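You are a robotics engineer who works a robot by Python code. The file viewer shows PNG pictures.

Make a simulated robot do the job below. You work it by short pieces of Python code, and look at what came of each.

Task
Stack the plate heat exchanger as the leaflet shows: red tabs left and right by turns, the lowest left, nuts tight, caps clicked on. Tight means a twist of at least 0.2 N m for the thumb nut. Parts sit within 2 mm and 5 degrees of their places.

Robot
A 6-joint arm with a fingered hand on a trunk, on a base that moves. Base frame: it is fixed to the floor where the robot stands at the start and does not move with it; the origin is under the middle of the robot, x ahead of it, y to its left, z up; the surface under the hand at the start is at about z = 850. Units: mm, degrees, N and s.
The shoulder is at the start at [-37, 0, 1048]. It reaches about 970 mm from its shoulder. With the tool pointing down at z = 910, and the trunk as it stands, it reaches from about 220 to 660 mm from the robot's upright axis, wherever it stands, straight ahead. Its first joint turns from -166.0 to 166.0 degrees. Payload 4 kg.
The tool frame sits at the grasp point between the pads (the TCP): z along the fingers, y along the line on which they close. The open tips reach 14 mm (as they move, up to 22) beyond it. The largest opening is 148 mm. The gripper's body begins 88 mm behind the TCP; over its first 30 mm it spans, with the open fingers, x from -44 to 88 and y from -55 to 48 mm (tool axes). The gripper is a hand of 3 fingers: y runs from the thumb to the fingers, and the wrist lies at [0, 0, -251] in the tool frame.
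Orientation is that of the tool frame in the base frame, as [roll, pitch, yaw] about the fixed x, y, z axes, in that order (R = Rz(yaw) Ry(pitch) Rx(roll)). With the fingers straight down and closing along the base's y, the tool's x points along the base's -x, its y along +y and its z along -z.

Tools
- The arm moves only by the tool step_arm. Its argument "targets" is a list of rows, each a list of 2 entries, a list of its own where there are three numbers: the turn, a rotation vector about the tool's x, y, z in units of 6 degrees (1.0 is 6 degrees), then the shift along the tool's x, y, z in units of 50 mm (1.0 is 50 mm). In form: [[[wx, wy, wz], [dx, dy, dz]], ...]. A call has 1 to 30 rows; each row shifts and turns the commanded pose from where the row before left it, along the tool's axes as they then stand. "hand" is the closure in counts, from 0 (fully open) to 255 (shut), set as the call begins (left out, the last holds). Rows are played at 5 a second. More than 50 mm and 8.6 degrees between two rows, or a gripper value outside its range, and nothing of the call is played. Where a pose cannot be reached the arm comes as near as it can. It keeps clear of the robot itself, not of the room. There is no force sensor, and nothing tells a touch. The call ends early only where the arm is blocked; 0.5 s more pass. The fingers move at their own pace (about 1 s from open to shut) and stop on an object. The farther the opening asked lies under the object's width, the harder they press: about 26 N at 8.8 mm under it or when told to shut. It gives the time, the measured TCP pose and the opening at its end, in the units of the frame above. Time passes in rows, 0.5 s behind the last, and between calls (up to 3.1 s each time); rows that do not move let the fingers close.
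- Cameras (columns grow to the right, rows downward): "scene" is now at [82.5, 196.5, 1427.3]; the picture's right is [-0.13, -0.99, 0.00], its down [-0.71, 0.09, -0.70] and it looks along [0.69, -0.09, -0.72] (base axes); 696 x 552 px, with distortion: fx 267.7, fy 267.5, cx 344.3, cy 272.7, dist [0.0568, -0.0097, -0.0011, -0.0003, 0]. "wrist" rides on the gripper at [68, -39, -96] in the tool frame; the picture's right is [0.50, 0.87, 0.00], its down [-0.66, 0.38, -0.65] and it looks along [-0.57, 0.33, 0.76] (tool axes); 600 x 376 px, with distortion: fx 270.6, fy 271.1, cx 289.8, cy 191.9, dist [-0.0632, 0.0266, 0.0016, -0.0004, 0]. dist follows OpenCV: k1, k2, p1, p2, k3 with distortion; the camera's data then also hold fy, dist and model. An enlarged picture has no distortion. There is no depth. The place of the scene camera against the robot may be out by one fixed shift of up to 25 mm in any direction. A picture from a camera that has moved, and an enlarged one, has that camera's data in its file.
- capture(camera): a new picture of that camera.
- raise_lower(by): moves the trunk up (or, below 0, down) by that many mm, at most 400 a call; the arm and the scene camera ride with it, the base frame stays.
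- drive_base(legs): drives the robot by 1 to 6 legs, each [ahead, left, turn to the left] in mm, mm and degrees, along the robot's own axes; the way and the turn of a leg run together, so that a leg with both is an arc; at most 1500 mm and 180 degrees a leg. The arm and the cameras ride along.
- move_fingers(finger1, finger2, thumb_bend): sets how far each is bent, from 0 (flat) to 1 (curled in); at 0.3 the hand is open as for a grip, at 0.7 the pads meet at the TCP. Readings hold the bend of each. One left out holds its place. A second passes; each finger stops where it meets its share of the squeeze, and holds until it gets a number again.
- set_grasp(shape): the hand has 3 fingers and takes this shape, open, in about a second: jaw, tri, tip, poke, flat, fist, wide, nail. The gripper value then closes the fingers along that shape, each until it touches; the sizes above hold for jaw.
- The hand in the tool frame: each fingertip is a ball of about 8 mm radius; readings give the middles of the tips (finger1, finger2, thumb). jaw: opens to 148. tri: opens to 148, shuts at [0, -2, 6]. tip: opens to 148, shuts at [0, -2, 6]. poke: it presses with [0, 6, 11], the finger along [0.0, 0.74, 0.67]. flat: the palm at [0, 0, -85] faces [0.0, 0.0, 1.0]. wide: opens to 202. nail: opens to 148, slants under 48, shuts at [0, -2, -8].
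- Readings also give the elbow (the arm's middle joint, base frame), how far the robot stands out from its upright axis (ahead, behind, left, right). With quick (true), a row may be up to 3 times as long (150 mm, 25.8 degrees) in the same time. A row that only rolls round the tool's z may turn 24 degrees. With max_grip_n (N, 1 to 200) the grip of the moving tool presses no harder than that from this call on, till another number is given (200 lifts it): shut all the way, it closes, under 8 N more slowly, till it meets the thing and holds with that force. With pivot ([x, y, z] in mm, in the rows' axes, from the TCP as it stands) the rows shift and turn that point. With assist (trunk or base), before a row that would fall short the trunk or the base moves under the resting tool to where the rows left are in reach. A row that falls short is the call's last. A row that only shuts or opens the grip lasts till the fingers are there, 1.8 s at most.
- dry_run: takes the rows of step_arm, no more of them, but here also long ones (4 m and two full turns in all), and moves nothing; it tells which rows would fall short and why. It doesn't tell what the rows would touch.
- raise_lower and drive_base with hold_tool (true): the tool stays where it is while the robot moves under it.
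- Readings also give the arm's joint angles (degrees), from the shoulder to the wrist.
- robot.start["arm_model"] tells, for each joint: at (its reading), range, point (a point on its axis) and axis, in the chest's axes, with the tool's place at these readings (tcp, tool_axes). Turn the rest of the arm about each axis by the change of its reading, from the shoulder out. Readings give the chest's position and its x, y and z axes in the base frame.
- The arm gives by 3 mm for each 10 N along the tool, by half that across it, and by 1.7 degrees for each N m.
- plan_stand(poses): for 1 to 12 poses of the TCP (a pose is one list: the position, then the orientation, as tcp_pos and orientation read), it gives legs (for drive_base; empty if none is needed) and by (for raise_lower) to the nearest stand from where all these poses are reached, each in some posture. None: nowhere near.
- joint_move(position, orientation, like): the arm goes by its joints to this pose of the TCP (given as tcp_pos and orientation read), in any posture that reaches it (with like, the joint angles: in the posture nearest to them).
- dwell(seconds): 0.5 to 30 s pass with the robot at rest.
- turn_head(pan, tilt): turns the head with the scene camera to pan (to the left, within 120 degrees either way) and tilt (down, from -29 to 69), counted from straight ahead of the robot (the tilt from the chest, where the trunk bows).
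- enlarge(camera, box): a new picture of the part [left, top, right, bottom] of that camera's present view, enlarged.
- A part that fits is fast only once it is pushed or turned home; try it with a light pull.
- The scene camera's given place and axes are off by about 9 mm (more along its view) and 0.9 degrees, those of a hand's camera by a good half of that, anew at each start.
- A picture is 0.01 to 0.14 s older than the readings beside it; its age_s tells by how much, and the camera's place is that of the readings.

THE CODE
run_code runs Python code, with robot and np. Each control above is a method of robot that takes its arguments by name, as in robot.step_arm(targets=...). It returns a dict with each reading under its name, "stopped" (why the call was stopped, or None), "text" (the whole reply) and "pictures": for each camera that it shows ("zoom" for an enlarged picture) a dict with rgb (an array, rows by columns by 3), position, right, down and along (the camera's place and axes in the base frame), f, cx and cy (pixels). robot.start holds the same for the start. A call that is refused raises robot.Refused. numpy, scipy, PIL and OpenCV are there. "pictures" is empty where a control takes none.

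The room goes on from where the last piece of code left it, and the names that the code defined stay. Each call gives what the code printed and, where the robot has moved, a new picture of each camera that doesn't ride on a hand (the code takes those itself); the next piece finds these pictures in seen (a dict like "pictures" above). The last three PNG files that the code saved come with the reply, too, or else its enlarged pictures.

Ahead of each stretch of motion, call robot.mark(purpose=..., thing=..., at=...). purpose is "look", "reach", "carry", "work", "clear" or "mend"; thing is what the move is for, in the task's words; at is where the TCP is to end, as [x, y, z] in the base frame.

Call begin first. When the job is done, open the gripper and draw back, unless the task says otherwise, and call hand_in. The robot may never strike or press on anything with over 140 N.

Request:
begin()

```text
The code runs in /workdir/runs/start0.
time_s: 0.0
tcp_pos: [374.3, -128.7, 1125.5]
orientation: [-180.0, 0.0, -180.0]
gripper_width: 148.0
shape: jaw
bend: [0.3, 0.3, 0.3]
fingertips: [[72.0, 40.9, 5.4], [-70.8, 40.9, 6.0], [-0.7, -81.9, 5.5]]
joint angles: [20.4, -2.4, 0.0, 95.3, 3.7, 77.4, -110.9]
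elbow: [50.4, -8.1, 1412.1]
trunk travel left (down, up): [-199.0, 117.0]
robot x, y, heading: [-1.9, 1.9, 0.2]
stands out: [457.0, 309.0, 344.0, 260.0]
chest position: [-65.6, 0.2, 1053.2]
chest axes: [[0.9838, 0.0, -0.1791], [0.0, 1.0, 0.0], [0.1791, 0.0, 0.9838]]
head pan, tilt: [-7.3, 45.7]
at 0 s; pictures: scene
```

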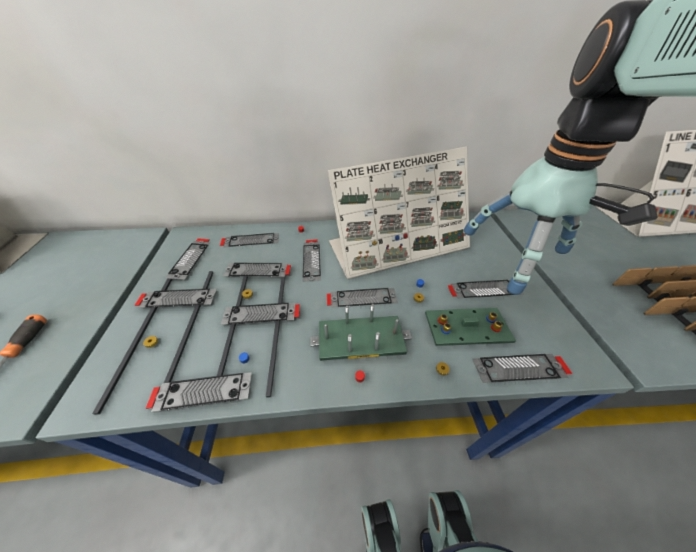

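```python
from PIL import Image
print(robot.start.keys())
print(robot.start['text'])
print(robot.start['arm_model'])
def save(p,name,scale=1):
    im=Image.fromarray(p['rgb'])
    if scale!=1: im=im.resize((int(im.width*scale),int(im.height*scale)),Image.LANCZOS)
    im.save(name)
z=robot.enlarge(camera='scene',box=[320,140,480,285])
print(z['text']); print({k:v for k,v in z['pictures']['zoom'].items() if k!='rgb'})
save(z['pictures']['zoom'],'leaf.png',1.5)
z=robot.enlarge(camera='scene',box=[300,265,590,400])
save(z['pictures']['zoom'],'right.png',1.5)
z=robot.enlarge(camera='scene',box=[80,215,340,425])
save(z['pictures']['zoom'],'left.png',1.5)
```

```text
dict_keys(['stopped', 'text', 'time_s', 'tcp_pos', 'orientation', 'gripper_width', 'shape', 'bend', 'fingertips', 'joint angles', 'elbow', 'trunk travel left (down, up)', 'robot x, y, heading', 'stands out', 'chest position', 'chest axes', 'head pan, tilt', 'pictures', 'arm_model'])
time_s: 0.0
tcp_pos: [374.3, -128.7, 1125.5]
orientation: [-180.0, 0.0, -180.0]
gripper_width: 148.0
shape: jaw
bend: [0.3, 0.3, 0.3]
fingertips: [[72.0, 40.9, 5.4], [-70.8, 40.9, 6.0], [-0.7, -81.9, 5.5]]
joint angles: [20.4, -2.4, 0.0, 95.3, 3.7, 77.4, -110.9]
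elbow: [50.4, -8.1, 1412.1]
trunk travel left (down, up): [-199.0, 117.0]
robot x, y, heading: [-1.9, 1.9, 0.2]
stands out: [457.0, 309.0, 344.0, 260.0]
chest position: [-65.6, 0.2, 1053.2]
chest axes: [[0.9838, 0.0, -0.1791], [0.0, 1.0, 0.0], [0.1791, 0.0, 0.9838]]
head pan, tilt: [-7.3, 45.7]
{'at': [20.39, -2.43, 0.0, 95.32, 3.66, 77.45, -110.89], 'range': [[-164.0, 164.0], [-84.0, 118.0], [0.0, 0.0], [2.0, 147.0], [-164.0, 164.0], [-115.0, 115.0], [-172.0, 172.0]], 'point': [[30.0, 0.0, -167.5], [30.0, 0.0, 0.0], [25.5, 1.7, 112.2], [50.7, -7.7, 375.7], [156.0, -46.9, 408.1], [376.0, -128.7, 396.2], [388.6, -128.7, 327.4]], 'axis': [[0.0, 0.0, -1.0], [0.3485, 0.9373, 0.0], [0.0, 0.0, 0.0], [0.3485, 0.9373, 0.0], [0.9361, -0.348, -0.0503], [0.3508, 0.9343, 0.0638], [0.1792, -0.0001, -0.9838]], 'slides': [False, False, False, False, False, False, False], 'tcp': [421.0, -128.7, 149.6], 'tool_axes': [[-0.9838, 0.0, -0.1792], [0.0, 1.0, -0.0001], [0.1792, -0.0001, -0.9838]]}
3.84 times; it has an f, cx and cy of its own
{'position': array([  82.5,  196.5, 1427.3]), 'right': array([-0.1265, -0.992 ,  0.    ]), 'down': array([-0.7097,  0.0905, -0.6987]), 'along': array([ 0.6931, -0.0884, -0.7154]), 'f': 1027.3, 'cx': 137.5, 'cy': 501.8, 'age_s': 0.119}
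at 0 s; pictures: leaf.png, right.png, left.png
```

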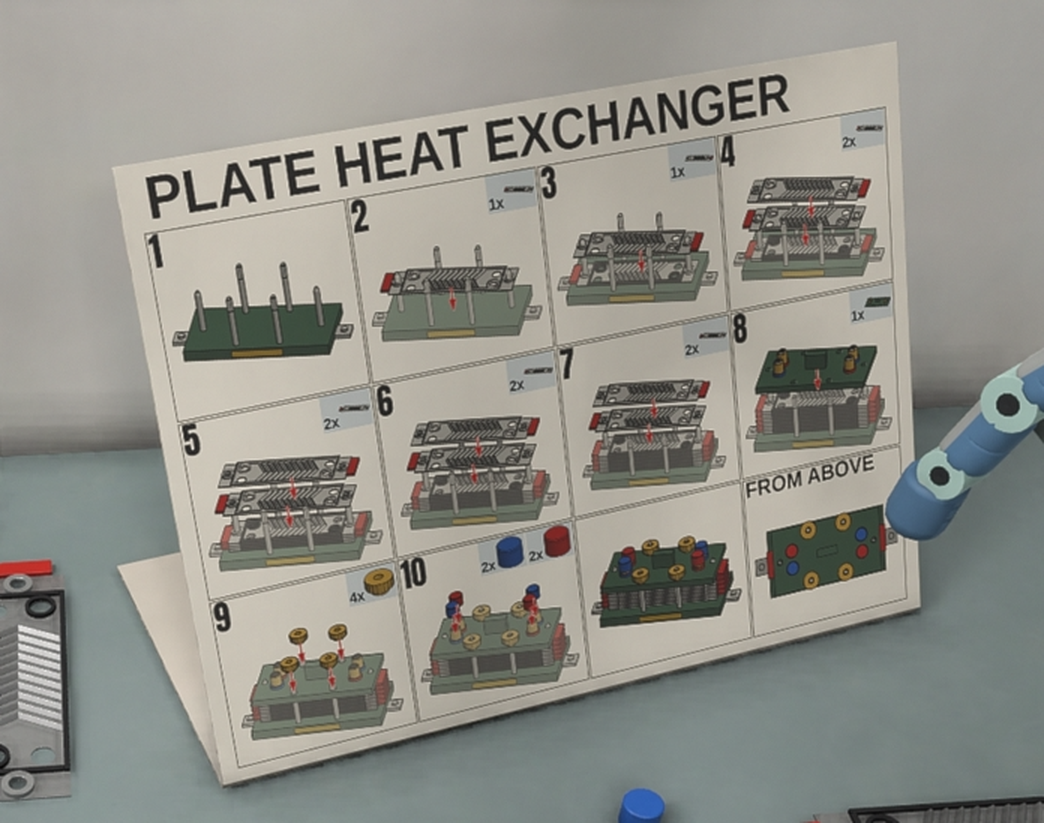

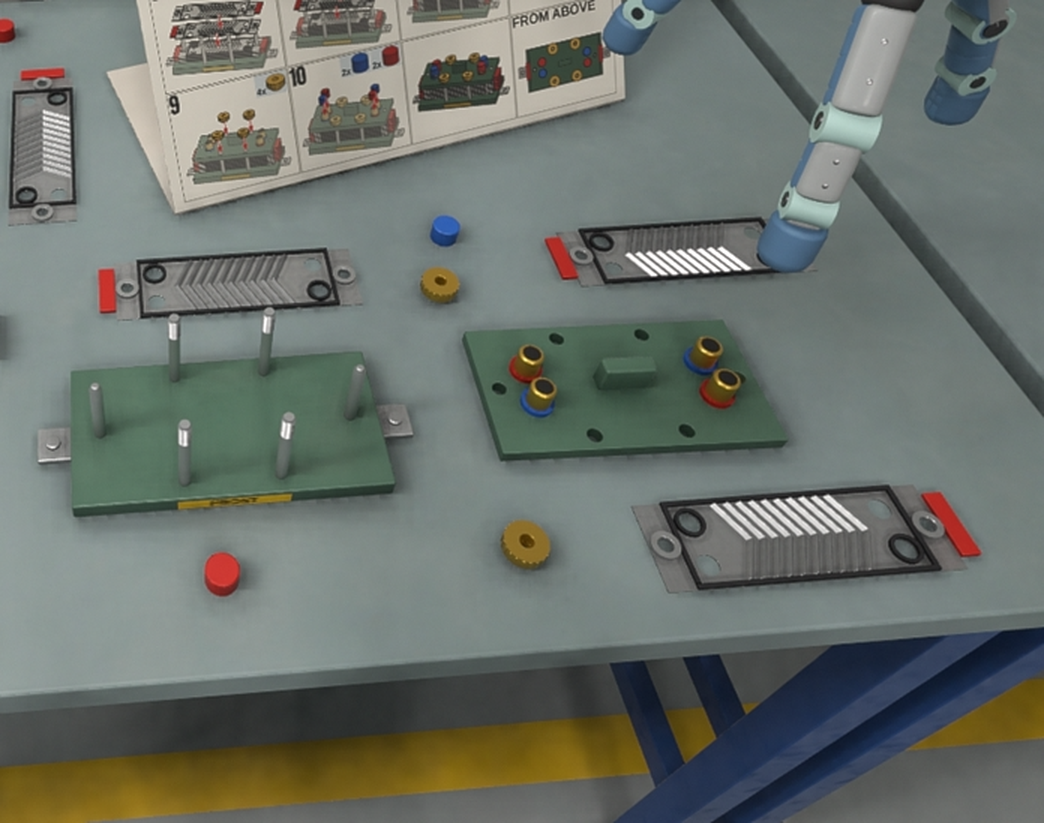

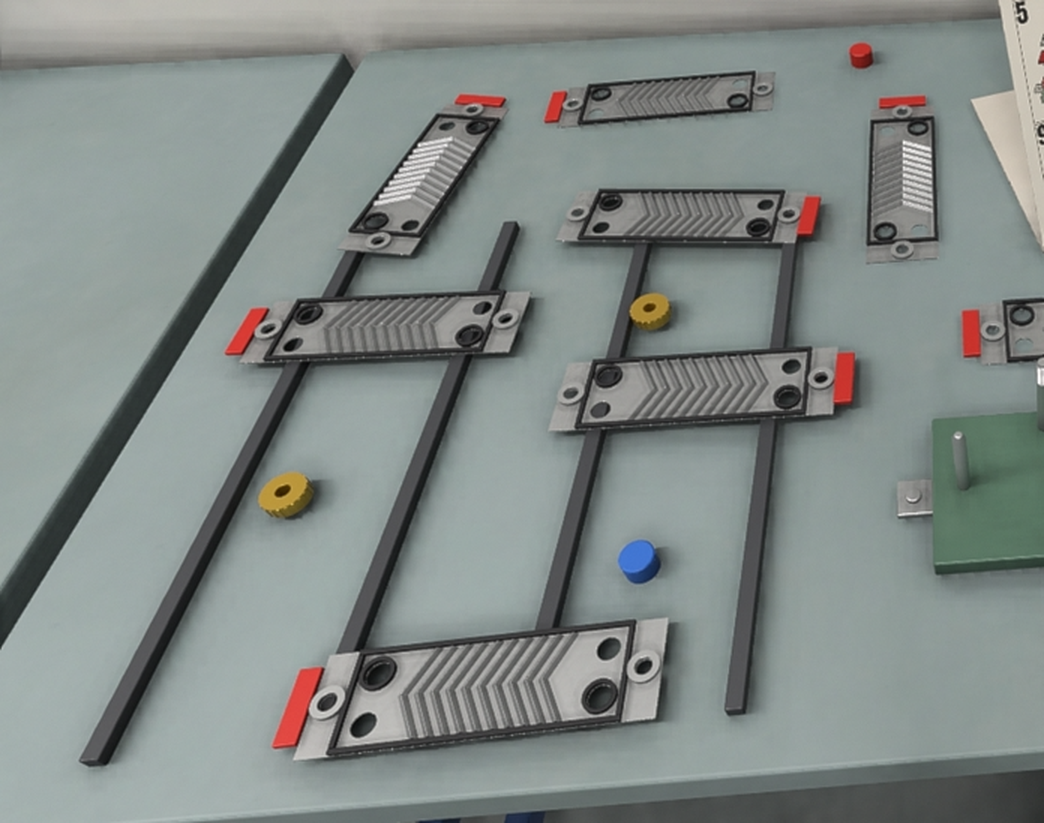

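```python
def zoom(box,name=None,cam='scene',scale=1.5):
    z=robot.enlarge(camera=cam,box=list(box))['pictures']['zoom']
    if name: save(z,name,scale)
    return z
zoom([335,165,405,225],'a.png',scale=2)
zoom([400,155,470,215],'b.png',scale=2)
zoom([400,205,475,265],'c.png',scale=2)
```

```text
at 0 s; pictures: a.png, b.png, c.png
```

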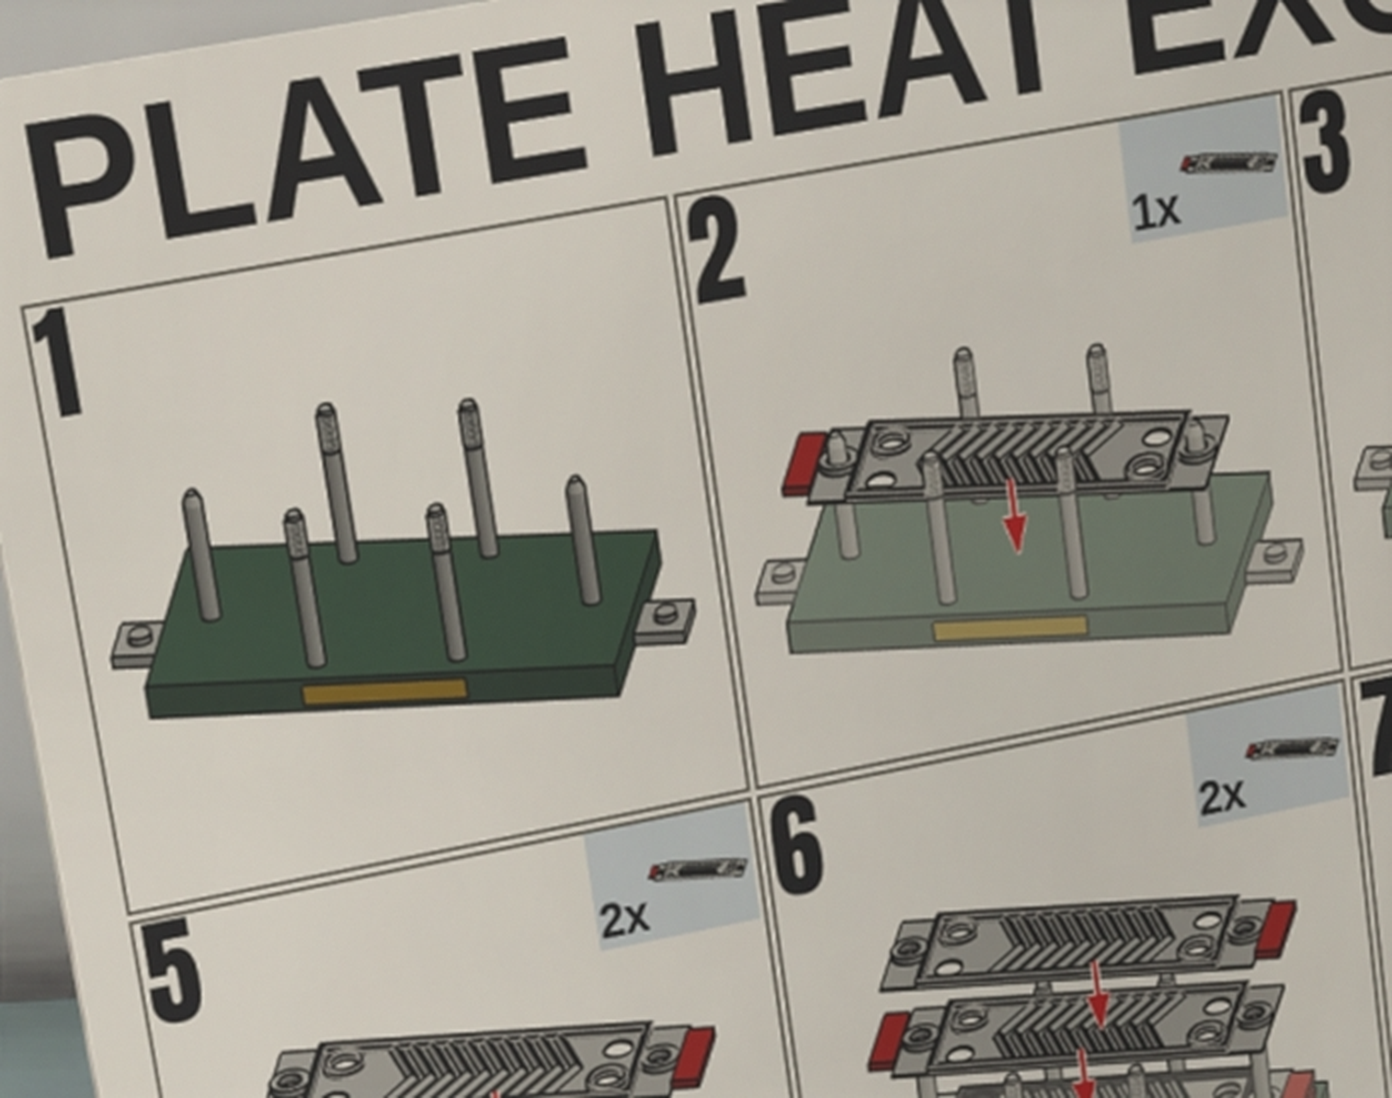

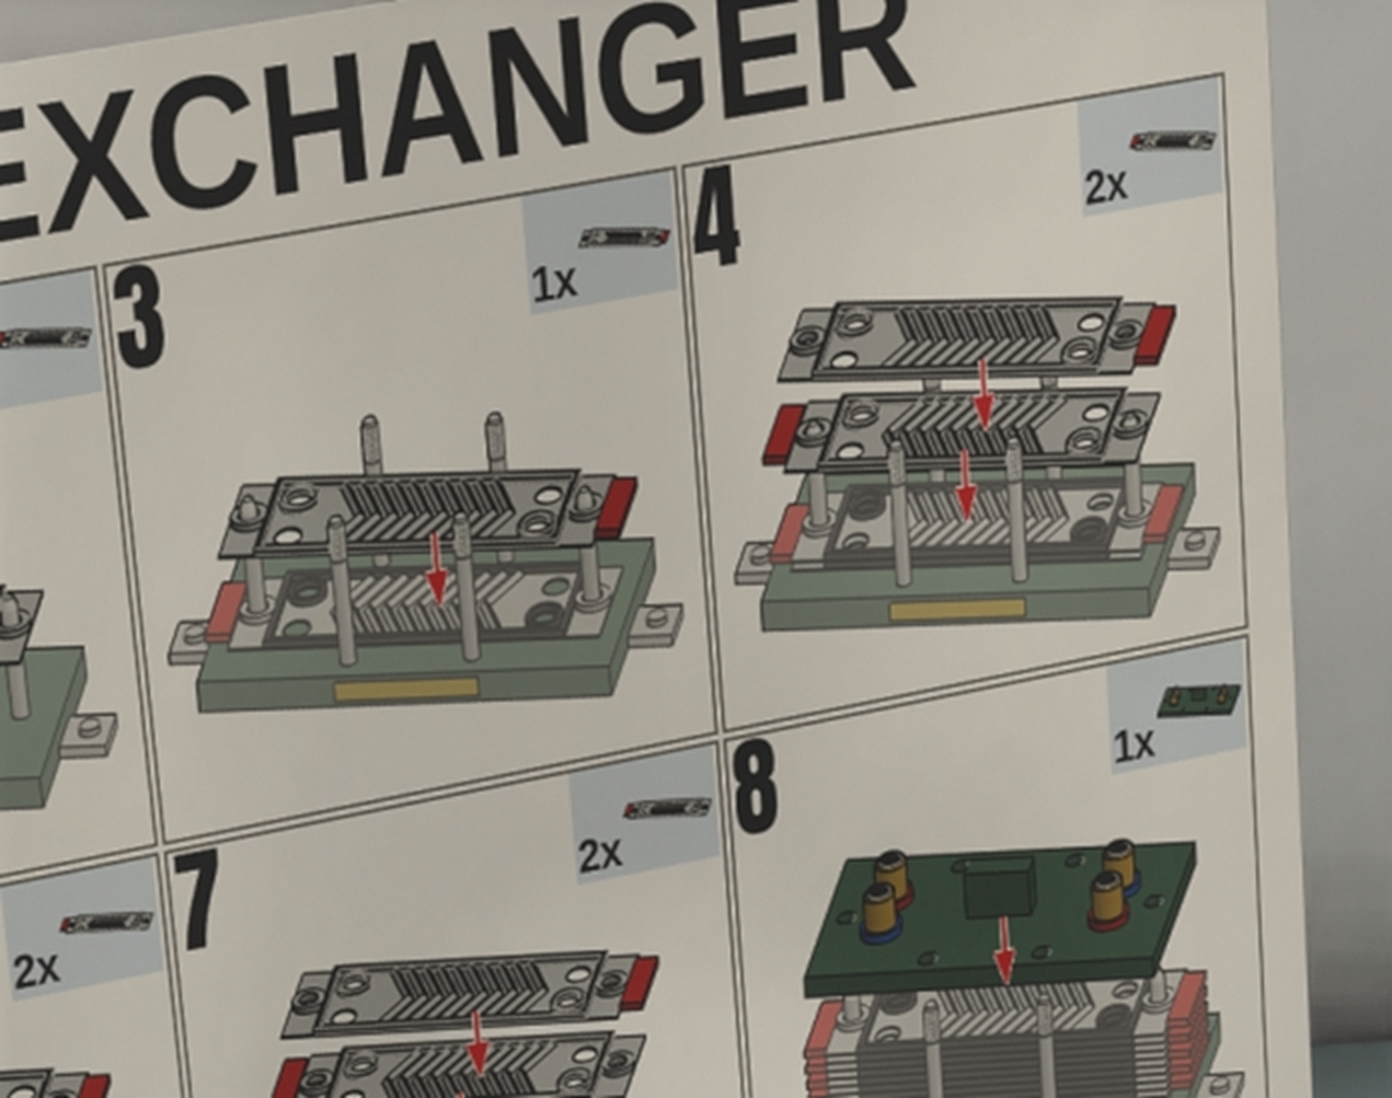

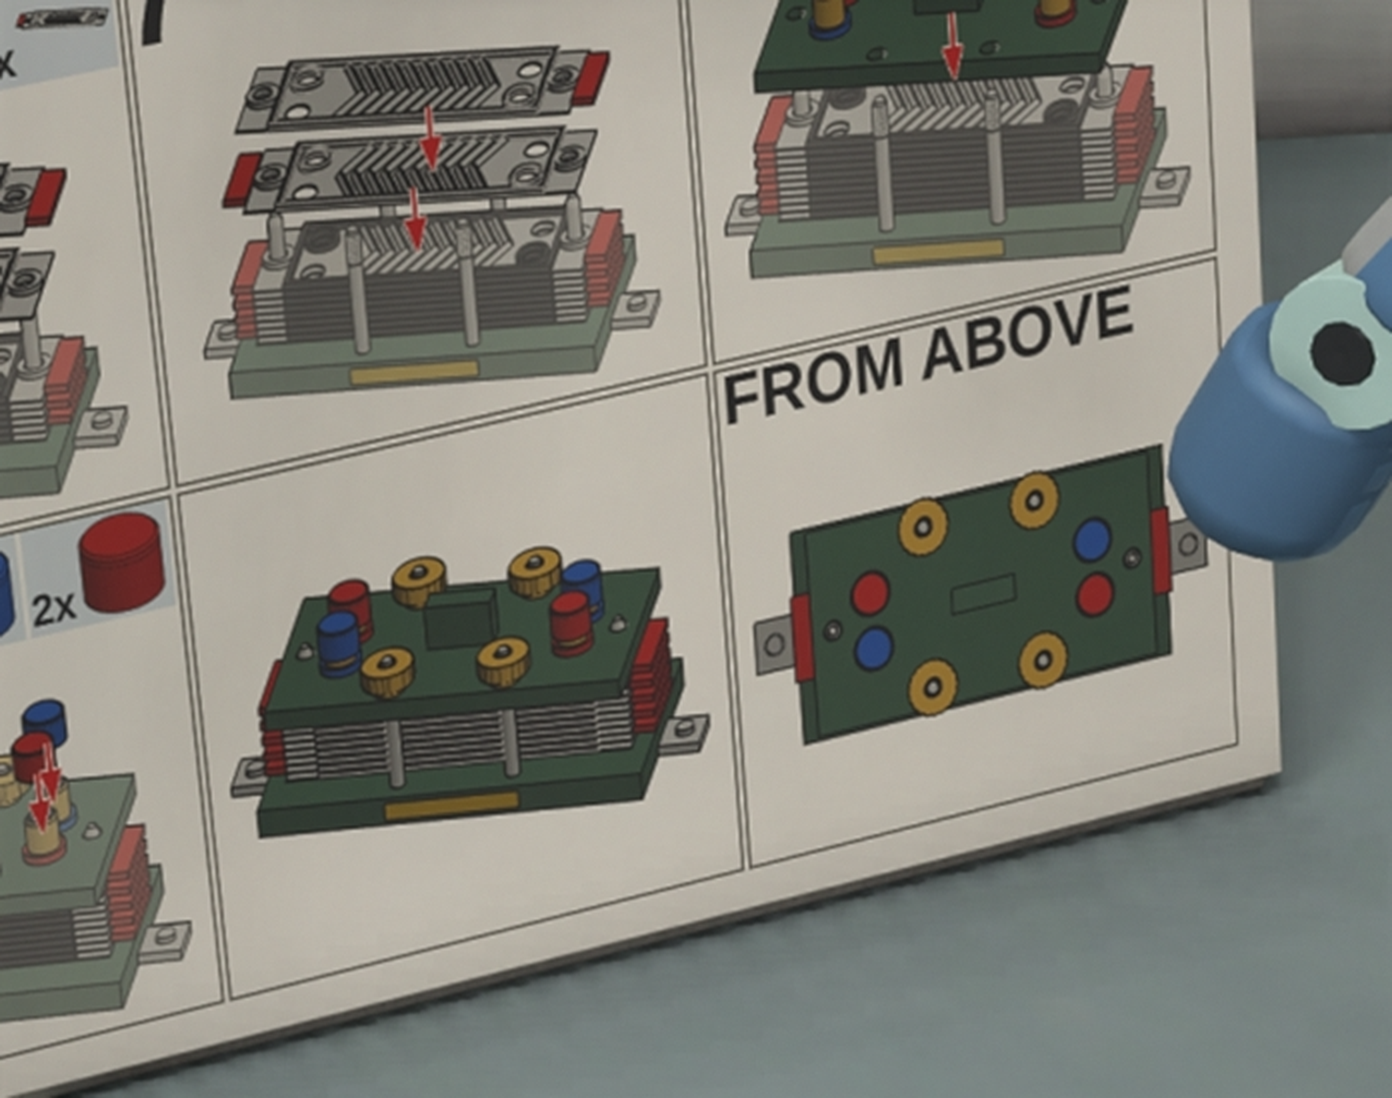

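```python
zoom([305,290,420,375],'a.png',scale=2)
zoom([420,290,520,360],'b.png',scale=2)
zoom([470,335,580,400],'c.png',scale=2)
```

```text
at 0 s; pictures: a.png, b.png, c.png
```

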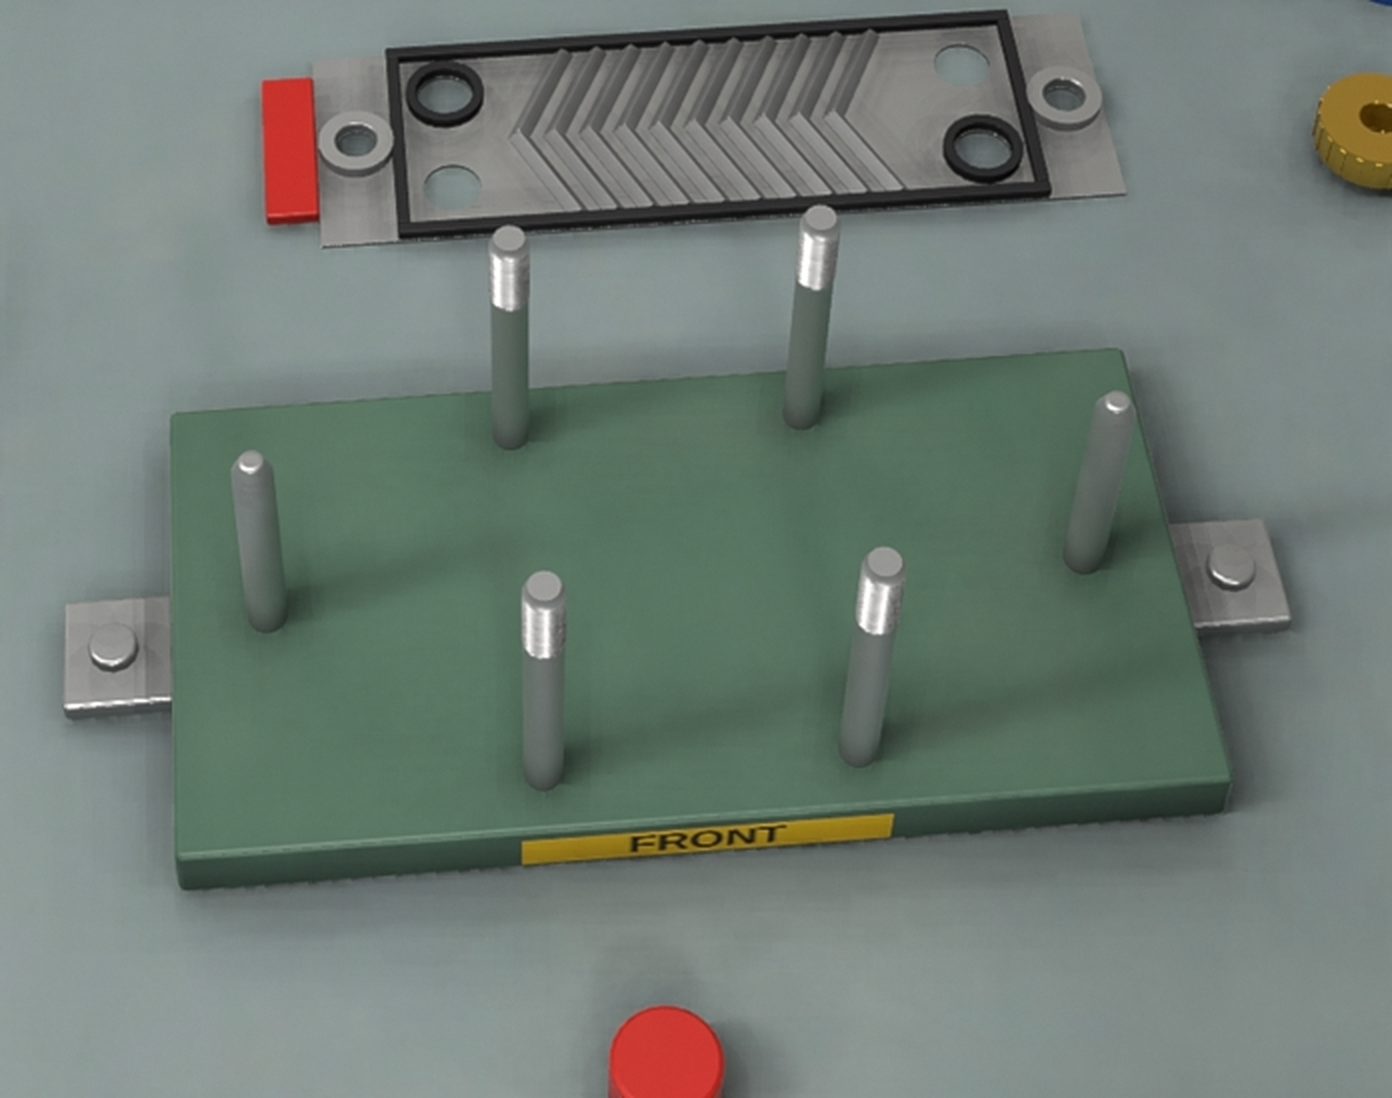

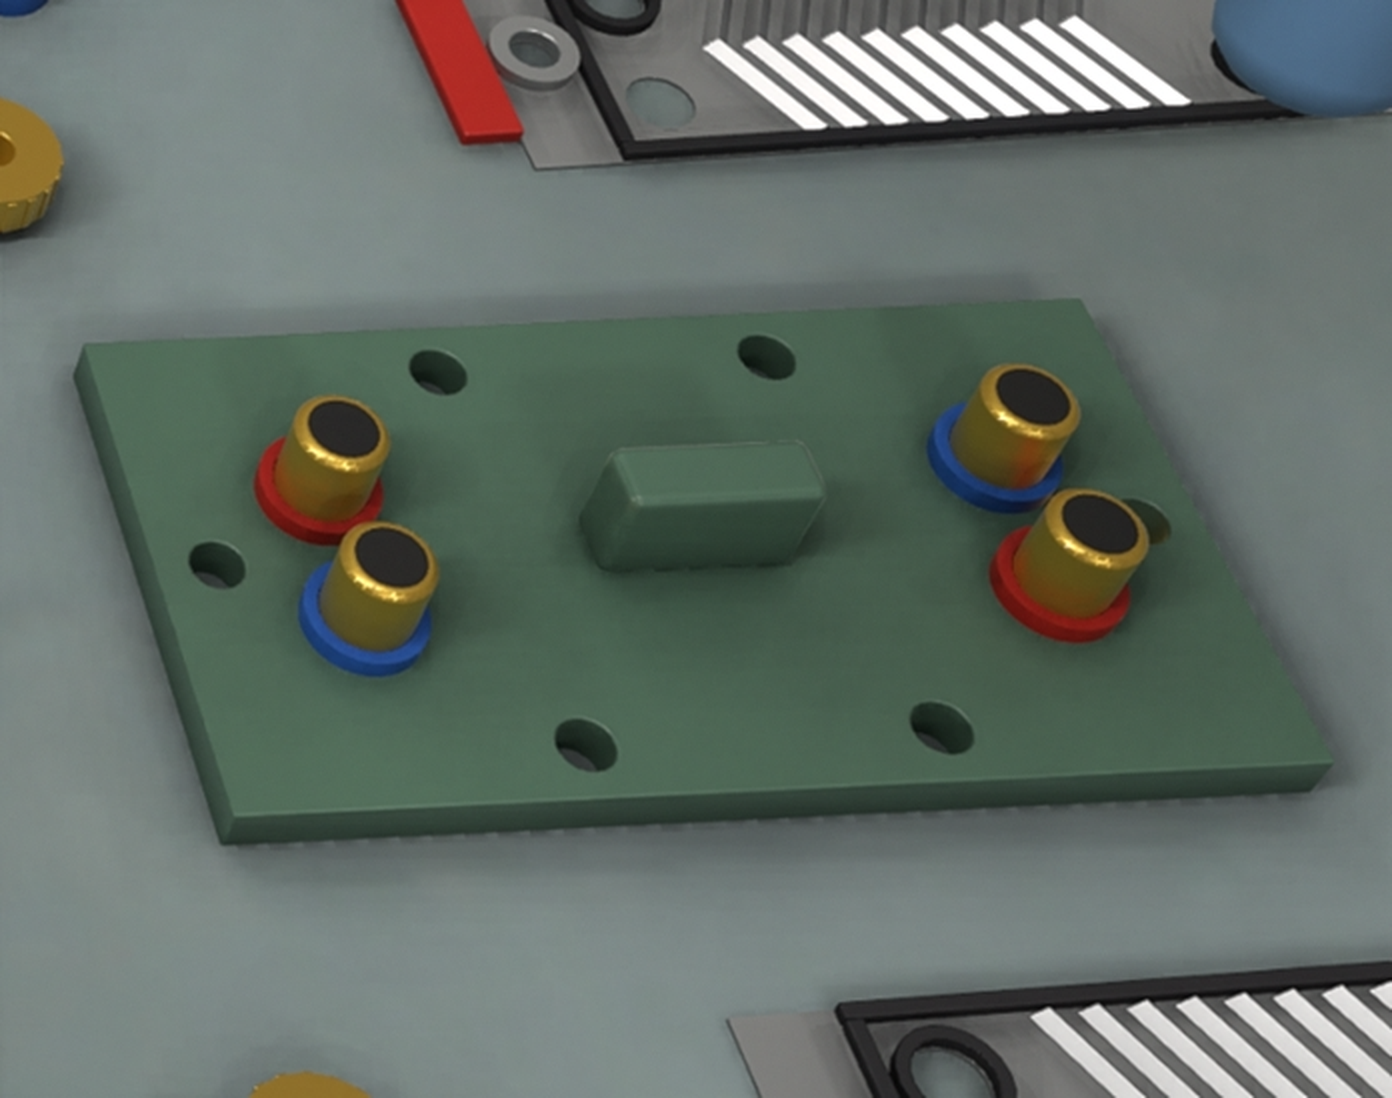

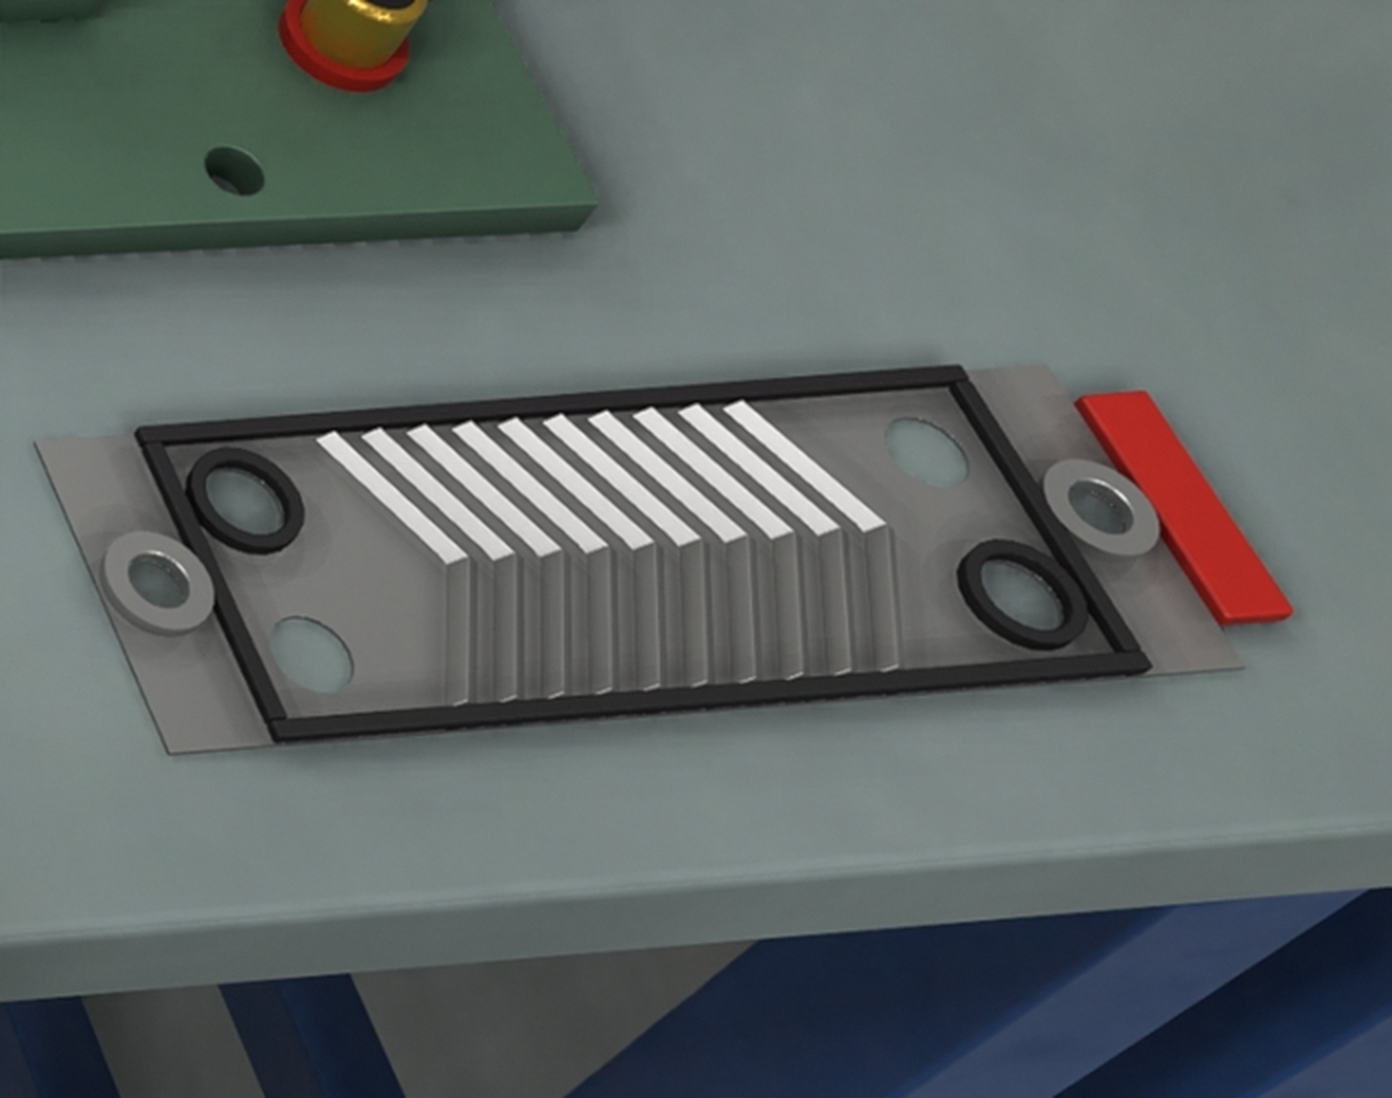

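```python
import cv2
from scipy.spatial.transform import Rotation as Rot
np.set_printoptions(precision=2,suppress=True,linewidth=150)
def camR(p): return np.array([p['right'],p['down'],p['along']],float).T
def ray(p,u,v):
    d=camR(p)@np.array([(u-p['cx'])/p['f'],(v-p['cy'])/p['f'],1.0]); return np.array(p['position'],float),d/np.linalg.norm(d)
def hit(p,u,v,z):
    o,d=ray(p,u,v); return o+d*(z-o[2])/d[2]
def proj(p,X):
    X=np.asarray(X,float); c=(X-np.array(p['position']))@camR(p)
    return np.stack([p['cx']+p['f']*c[...,0]/c[...,2],p['cy']+p['f']*c[...,1]/c[...,2]],-1)
def ortho(ps,xr,yr,z,s):
    # image: up=+x, left=+y
    xs=np.arange(xr[1],xr[0],-1/s); ys=np.arange(yr[1],yr[0],-1/s)
    X=np.stack(list(np.meshgrid(xs,ys,indexing='ij'))+[np.full((len(xs),len(ys)),z)],-1)
    out=np.zeros((len(xs),len(ys),3),np.uint8)
    for p in ps:
        uv=proj(p,X).astype(np.float32); h,w=p['rgb'].shape[:2]
        im=cv2.remap(p['rgb'],uv[...,0],uv[...,1],cv2.INTER_CUBIC)
        m=(uv[...,0]>1)&(uv[...,0]<w-2)&(uv[...,1]>1)&(uv[...,1]<h-2)
        out[m]=im[m]
    return out
def grid(im,xr,yr,s,step=50):
    im=im.copy()
    for x in range(int(np.ceil(xr[0]/step)*step),int(xr[1])+1,step):
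        r=int(round((xr[1]-x)*s)); cv2.line(im,(0,r),(12,r),(255,255,0),1); cv2.putText(im,str(x),(14,r+4),0,0.4,(255,255,0),1)
        for y in range(int(np.ceil(yr[0]/step)*step),int(yr[1])+1,step):
            c=int(round((yr[1]-y)*s)); cv2.drawMarker(im,(c,r),(255,255,0),cv2.MARKER_CROSS,5,1)
    for y in range(int(np.ceil(yr[0]/step)*step),int(yr[1])+1,step):
        c=int(round((yr[1]-y)*s)); cv2.putText(im,str(y),(c-12,12),0,0.4,(255,255,0),1)
    return im
tiles=[]
for t in (205,280,355):
    for l in range(70,600,100):
        tiles.append(zoom([l,t,l+116,t+92]))
tiles0=tiles
xr=(250,900);yr=(-400,700)
im=ortho(tiles,xr,yr,850,1.4)
Image.fromarray(grid(im,xr,yr,1.4)).save('a.png')
w=robot.capture(camera='wrist'); print(w['text']); print({k:v for k,v in w['pictures']['wrist'].items() if k!='rgb'})
save(w['pictures']['wrist'],'b.png',2)
```

```text
taken
{'position': array([ 308.1, -169.6, 1221.3]), 'right': array([-0.5 ,  0.86, -0.  ]), 'down': array([0.65, 0.38, 0.65]), 'along': array([ 0.57,  0.33, -0.76]), 'f': 270.6, 'cx': 289.8, 'cy': 191.9, 'fy': 271.1, 'dist': array([-0.06,  0.03,  0.  , -0.  ,  0.  ]), 'model': 'radial', 'age_s': 0.103}
at 0 s; pictures: a.png, b.png
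```

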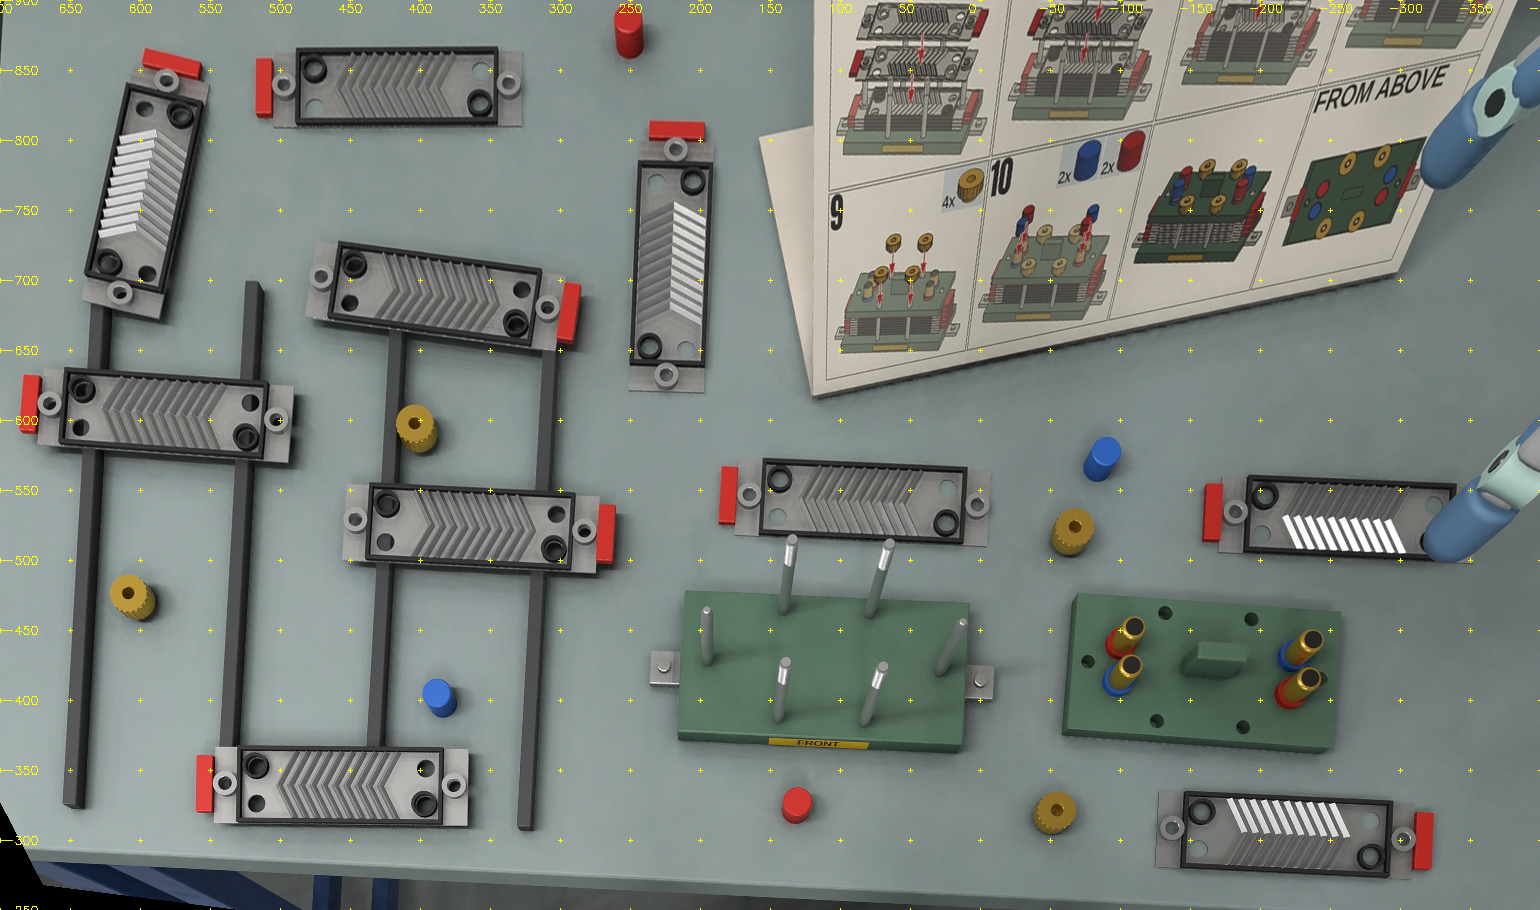

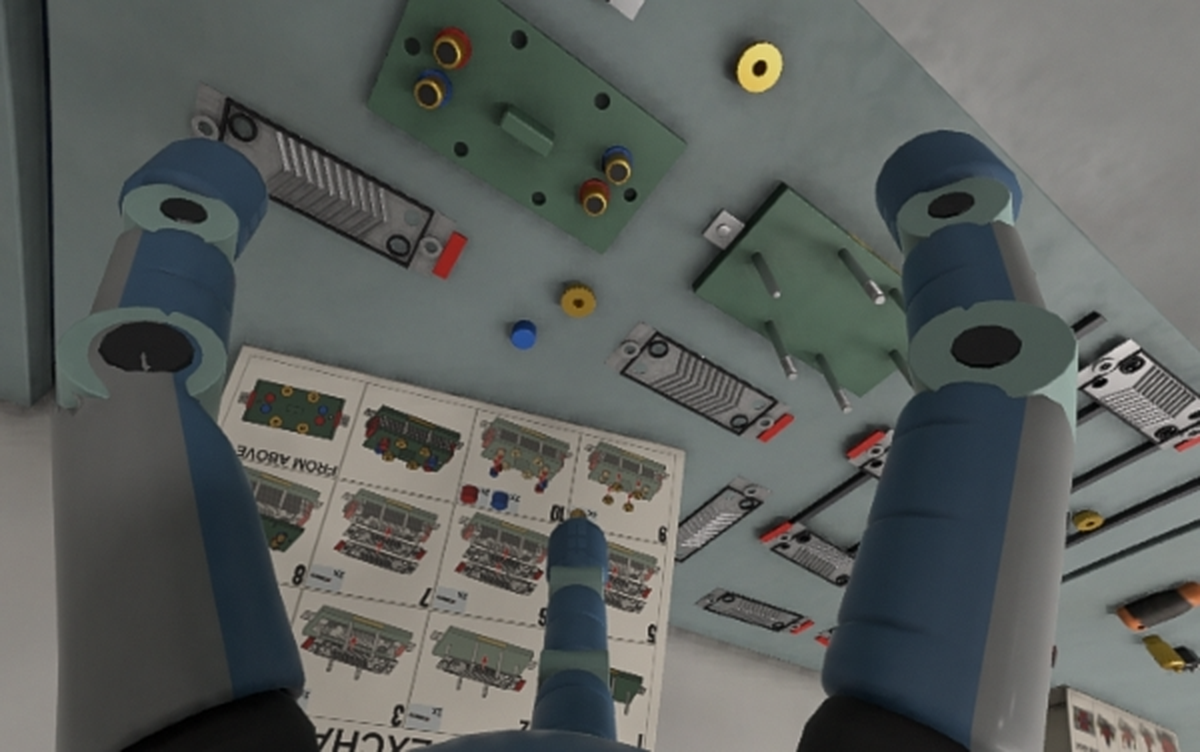

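```python
zoom([455,170,605,305],'a.png',scale=2)
zoom([125,230,225,320],'b.png',scale=2)
zoom([140,355,260,425],'c.png',scale=2)
```

```text
at 0 s; pictures: a.png, b.png, c.png
```

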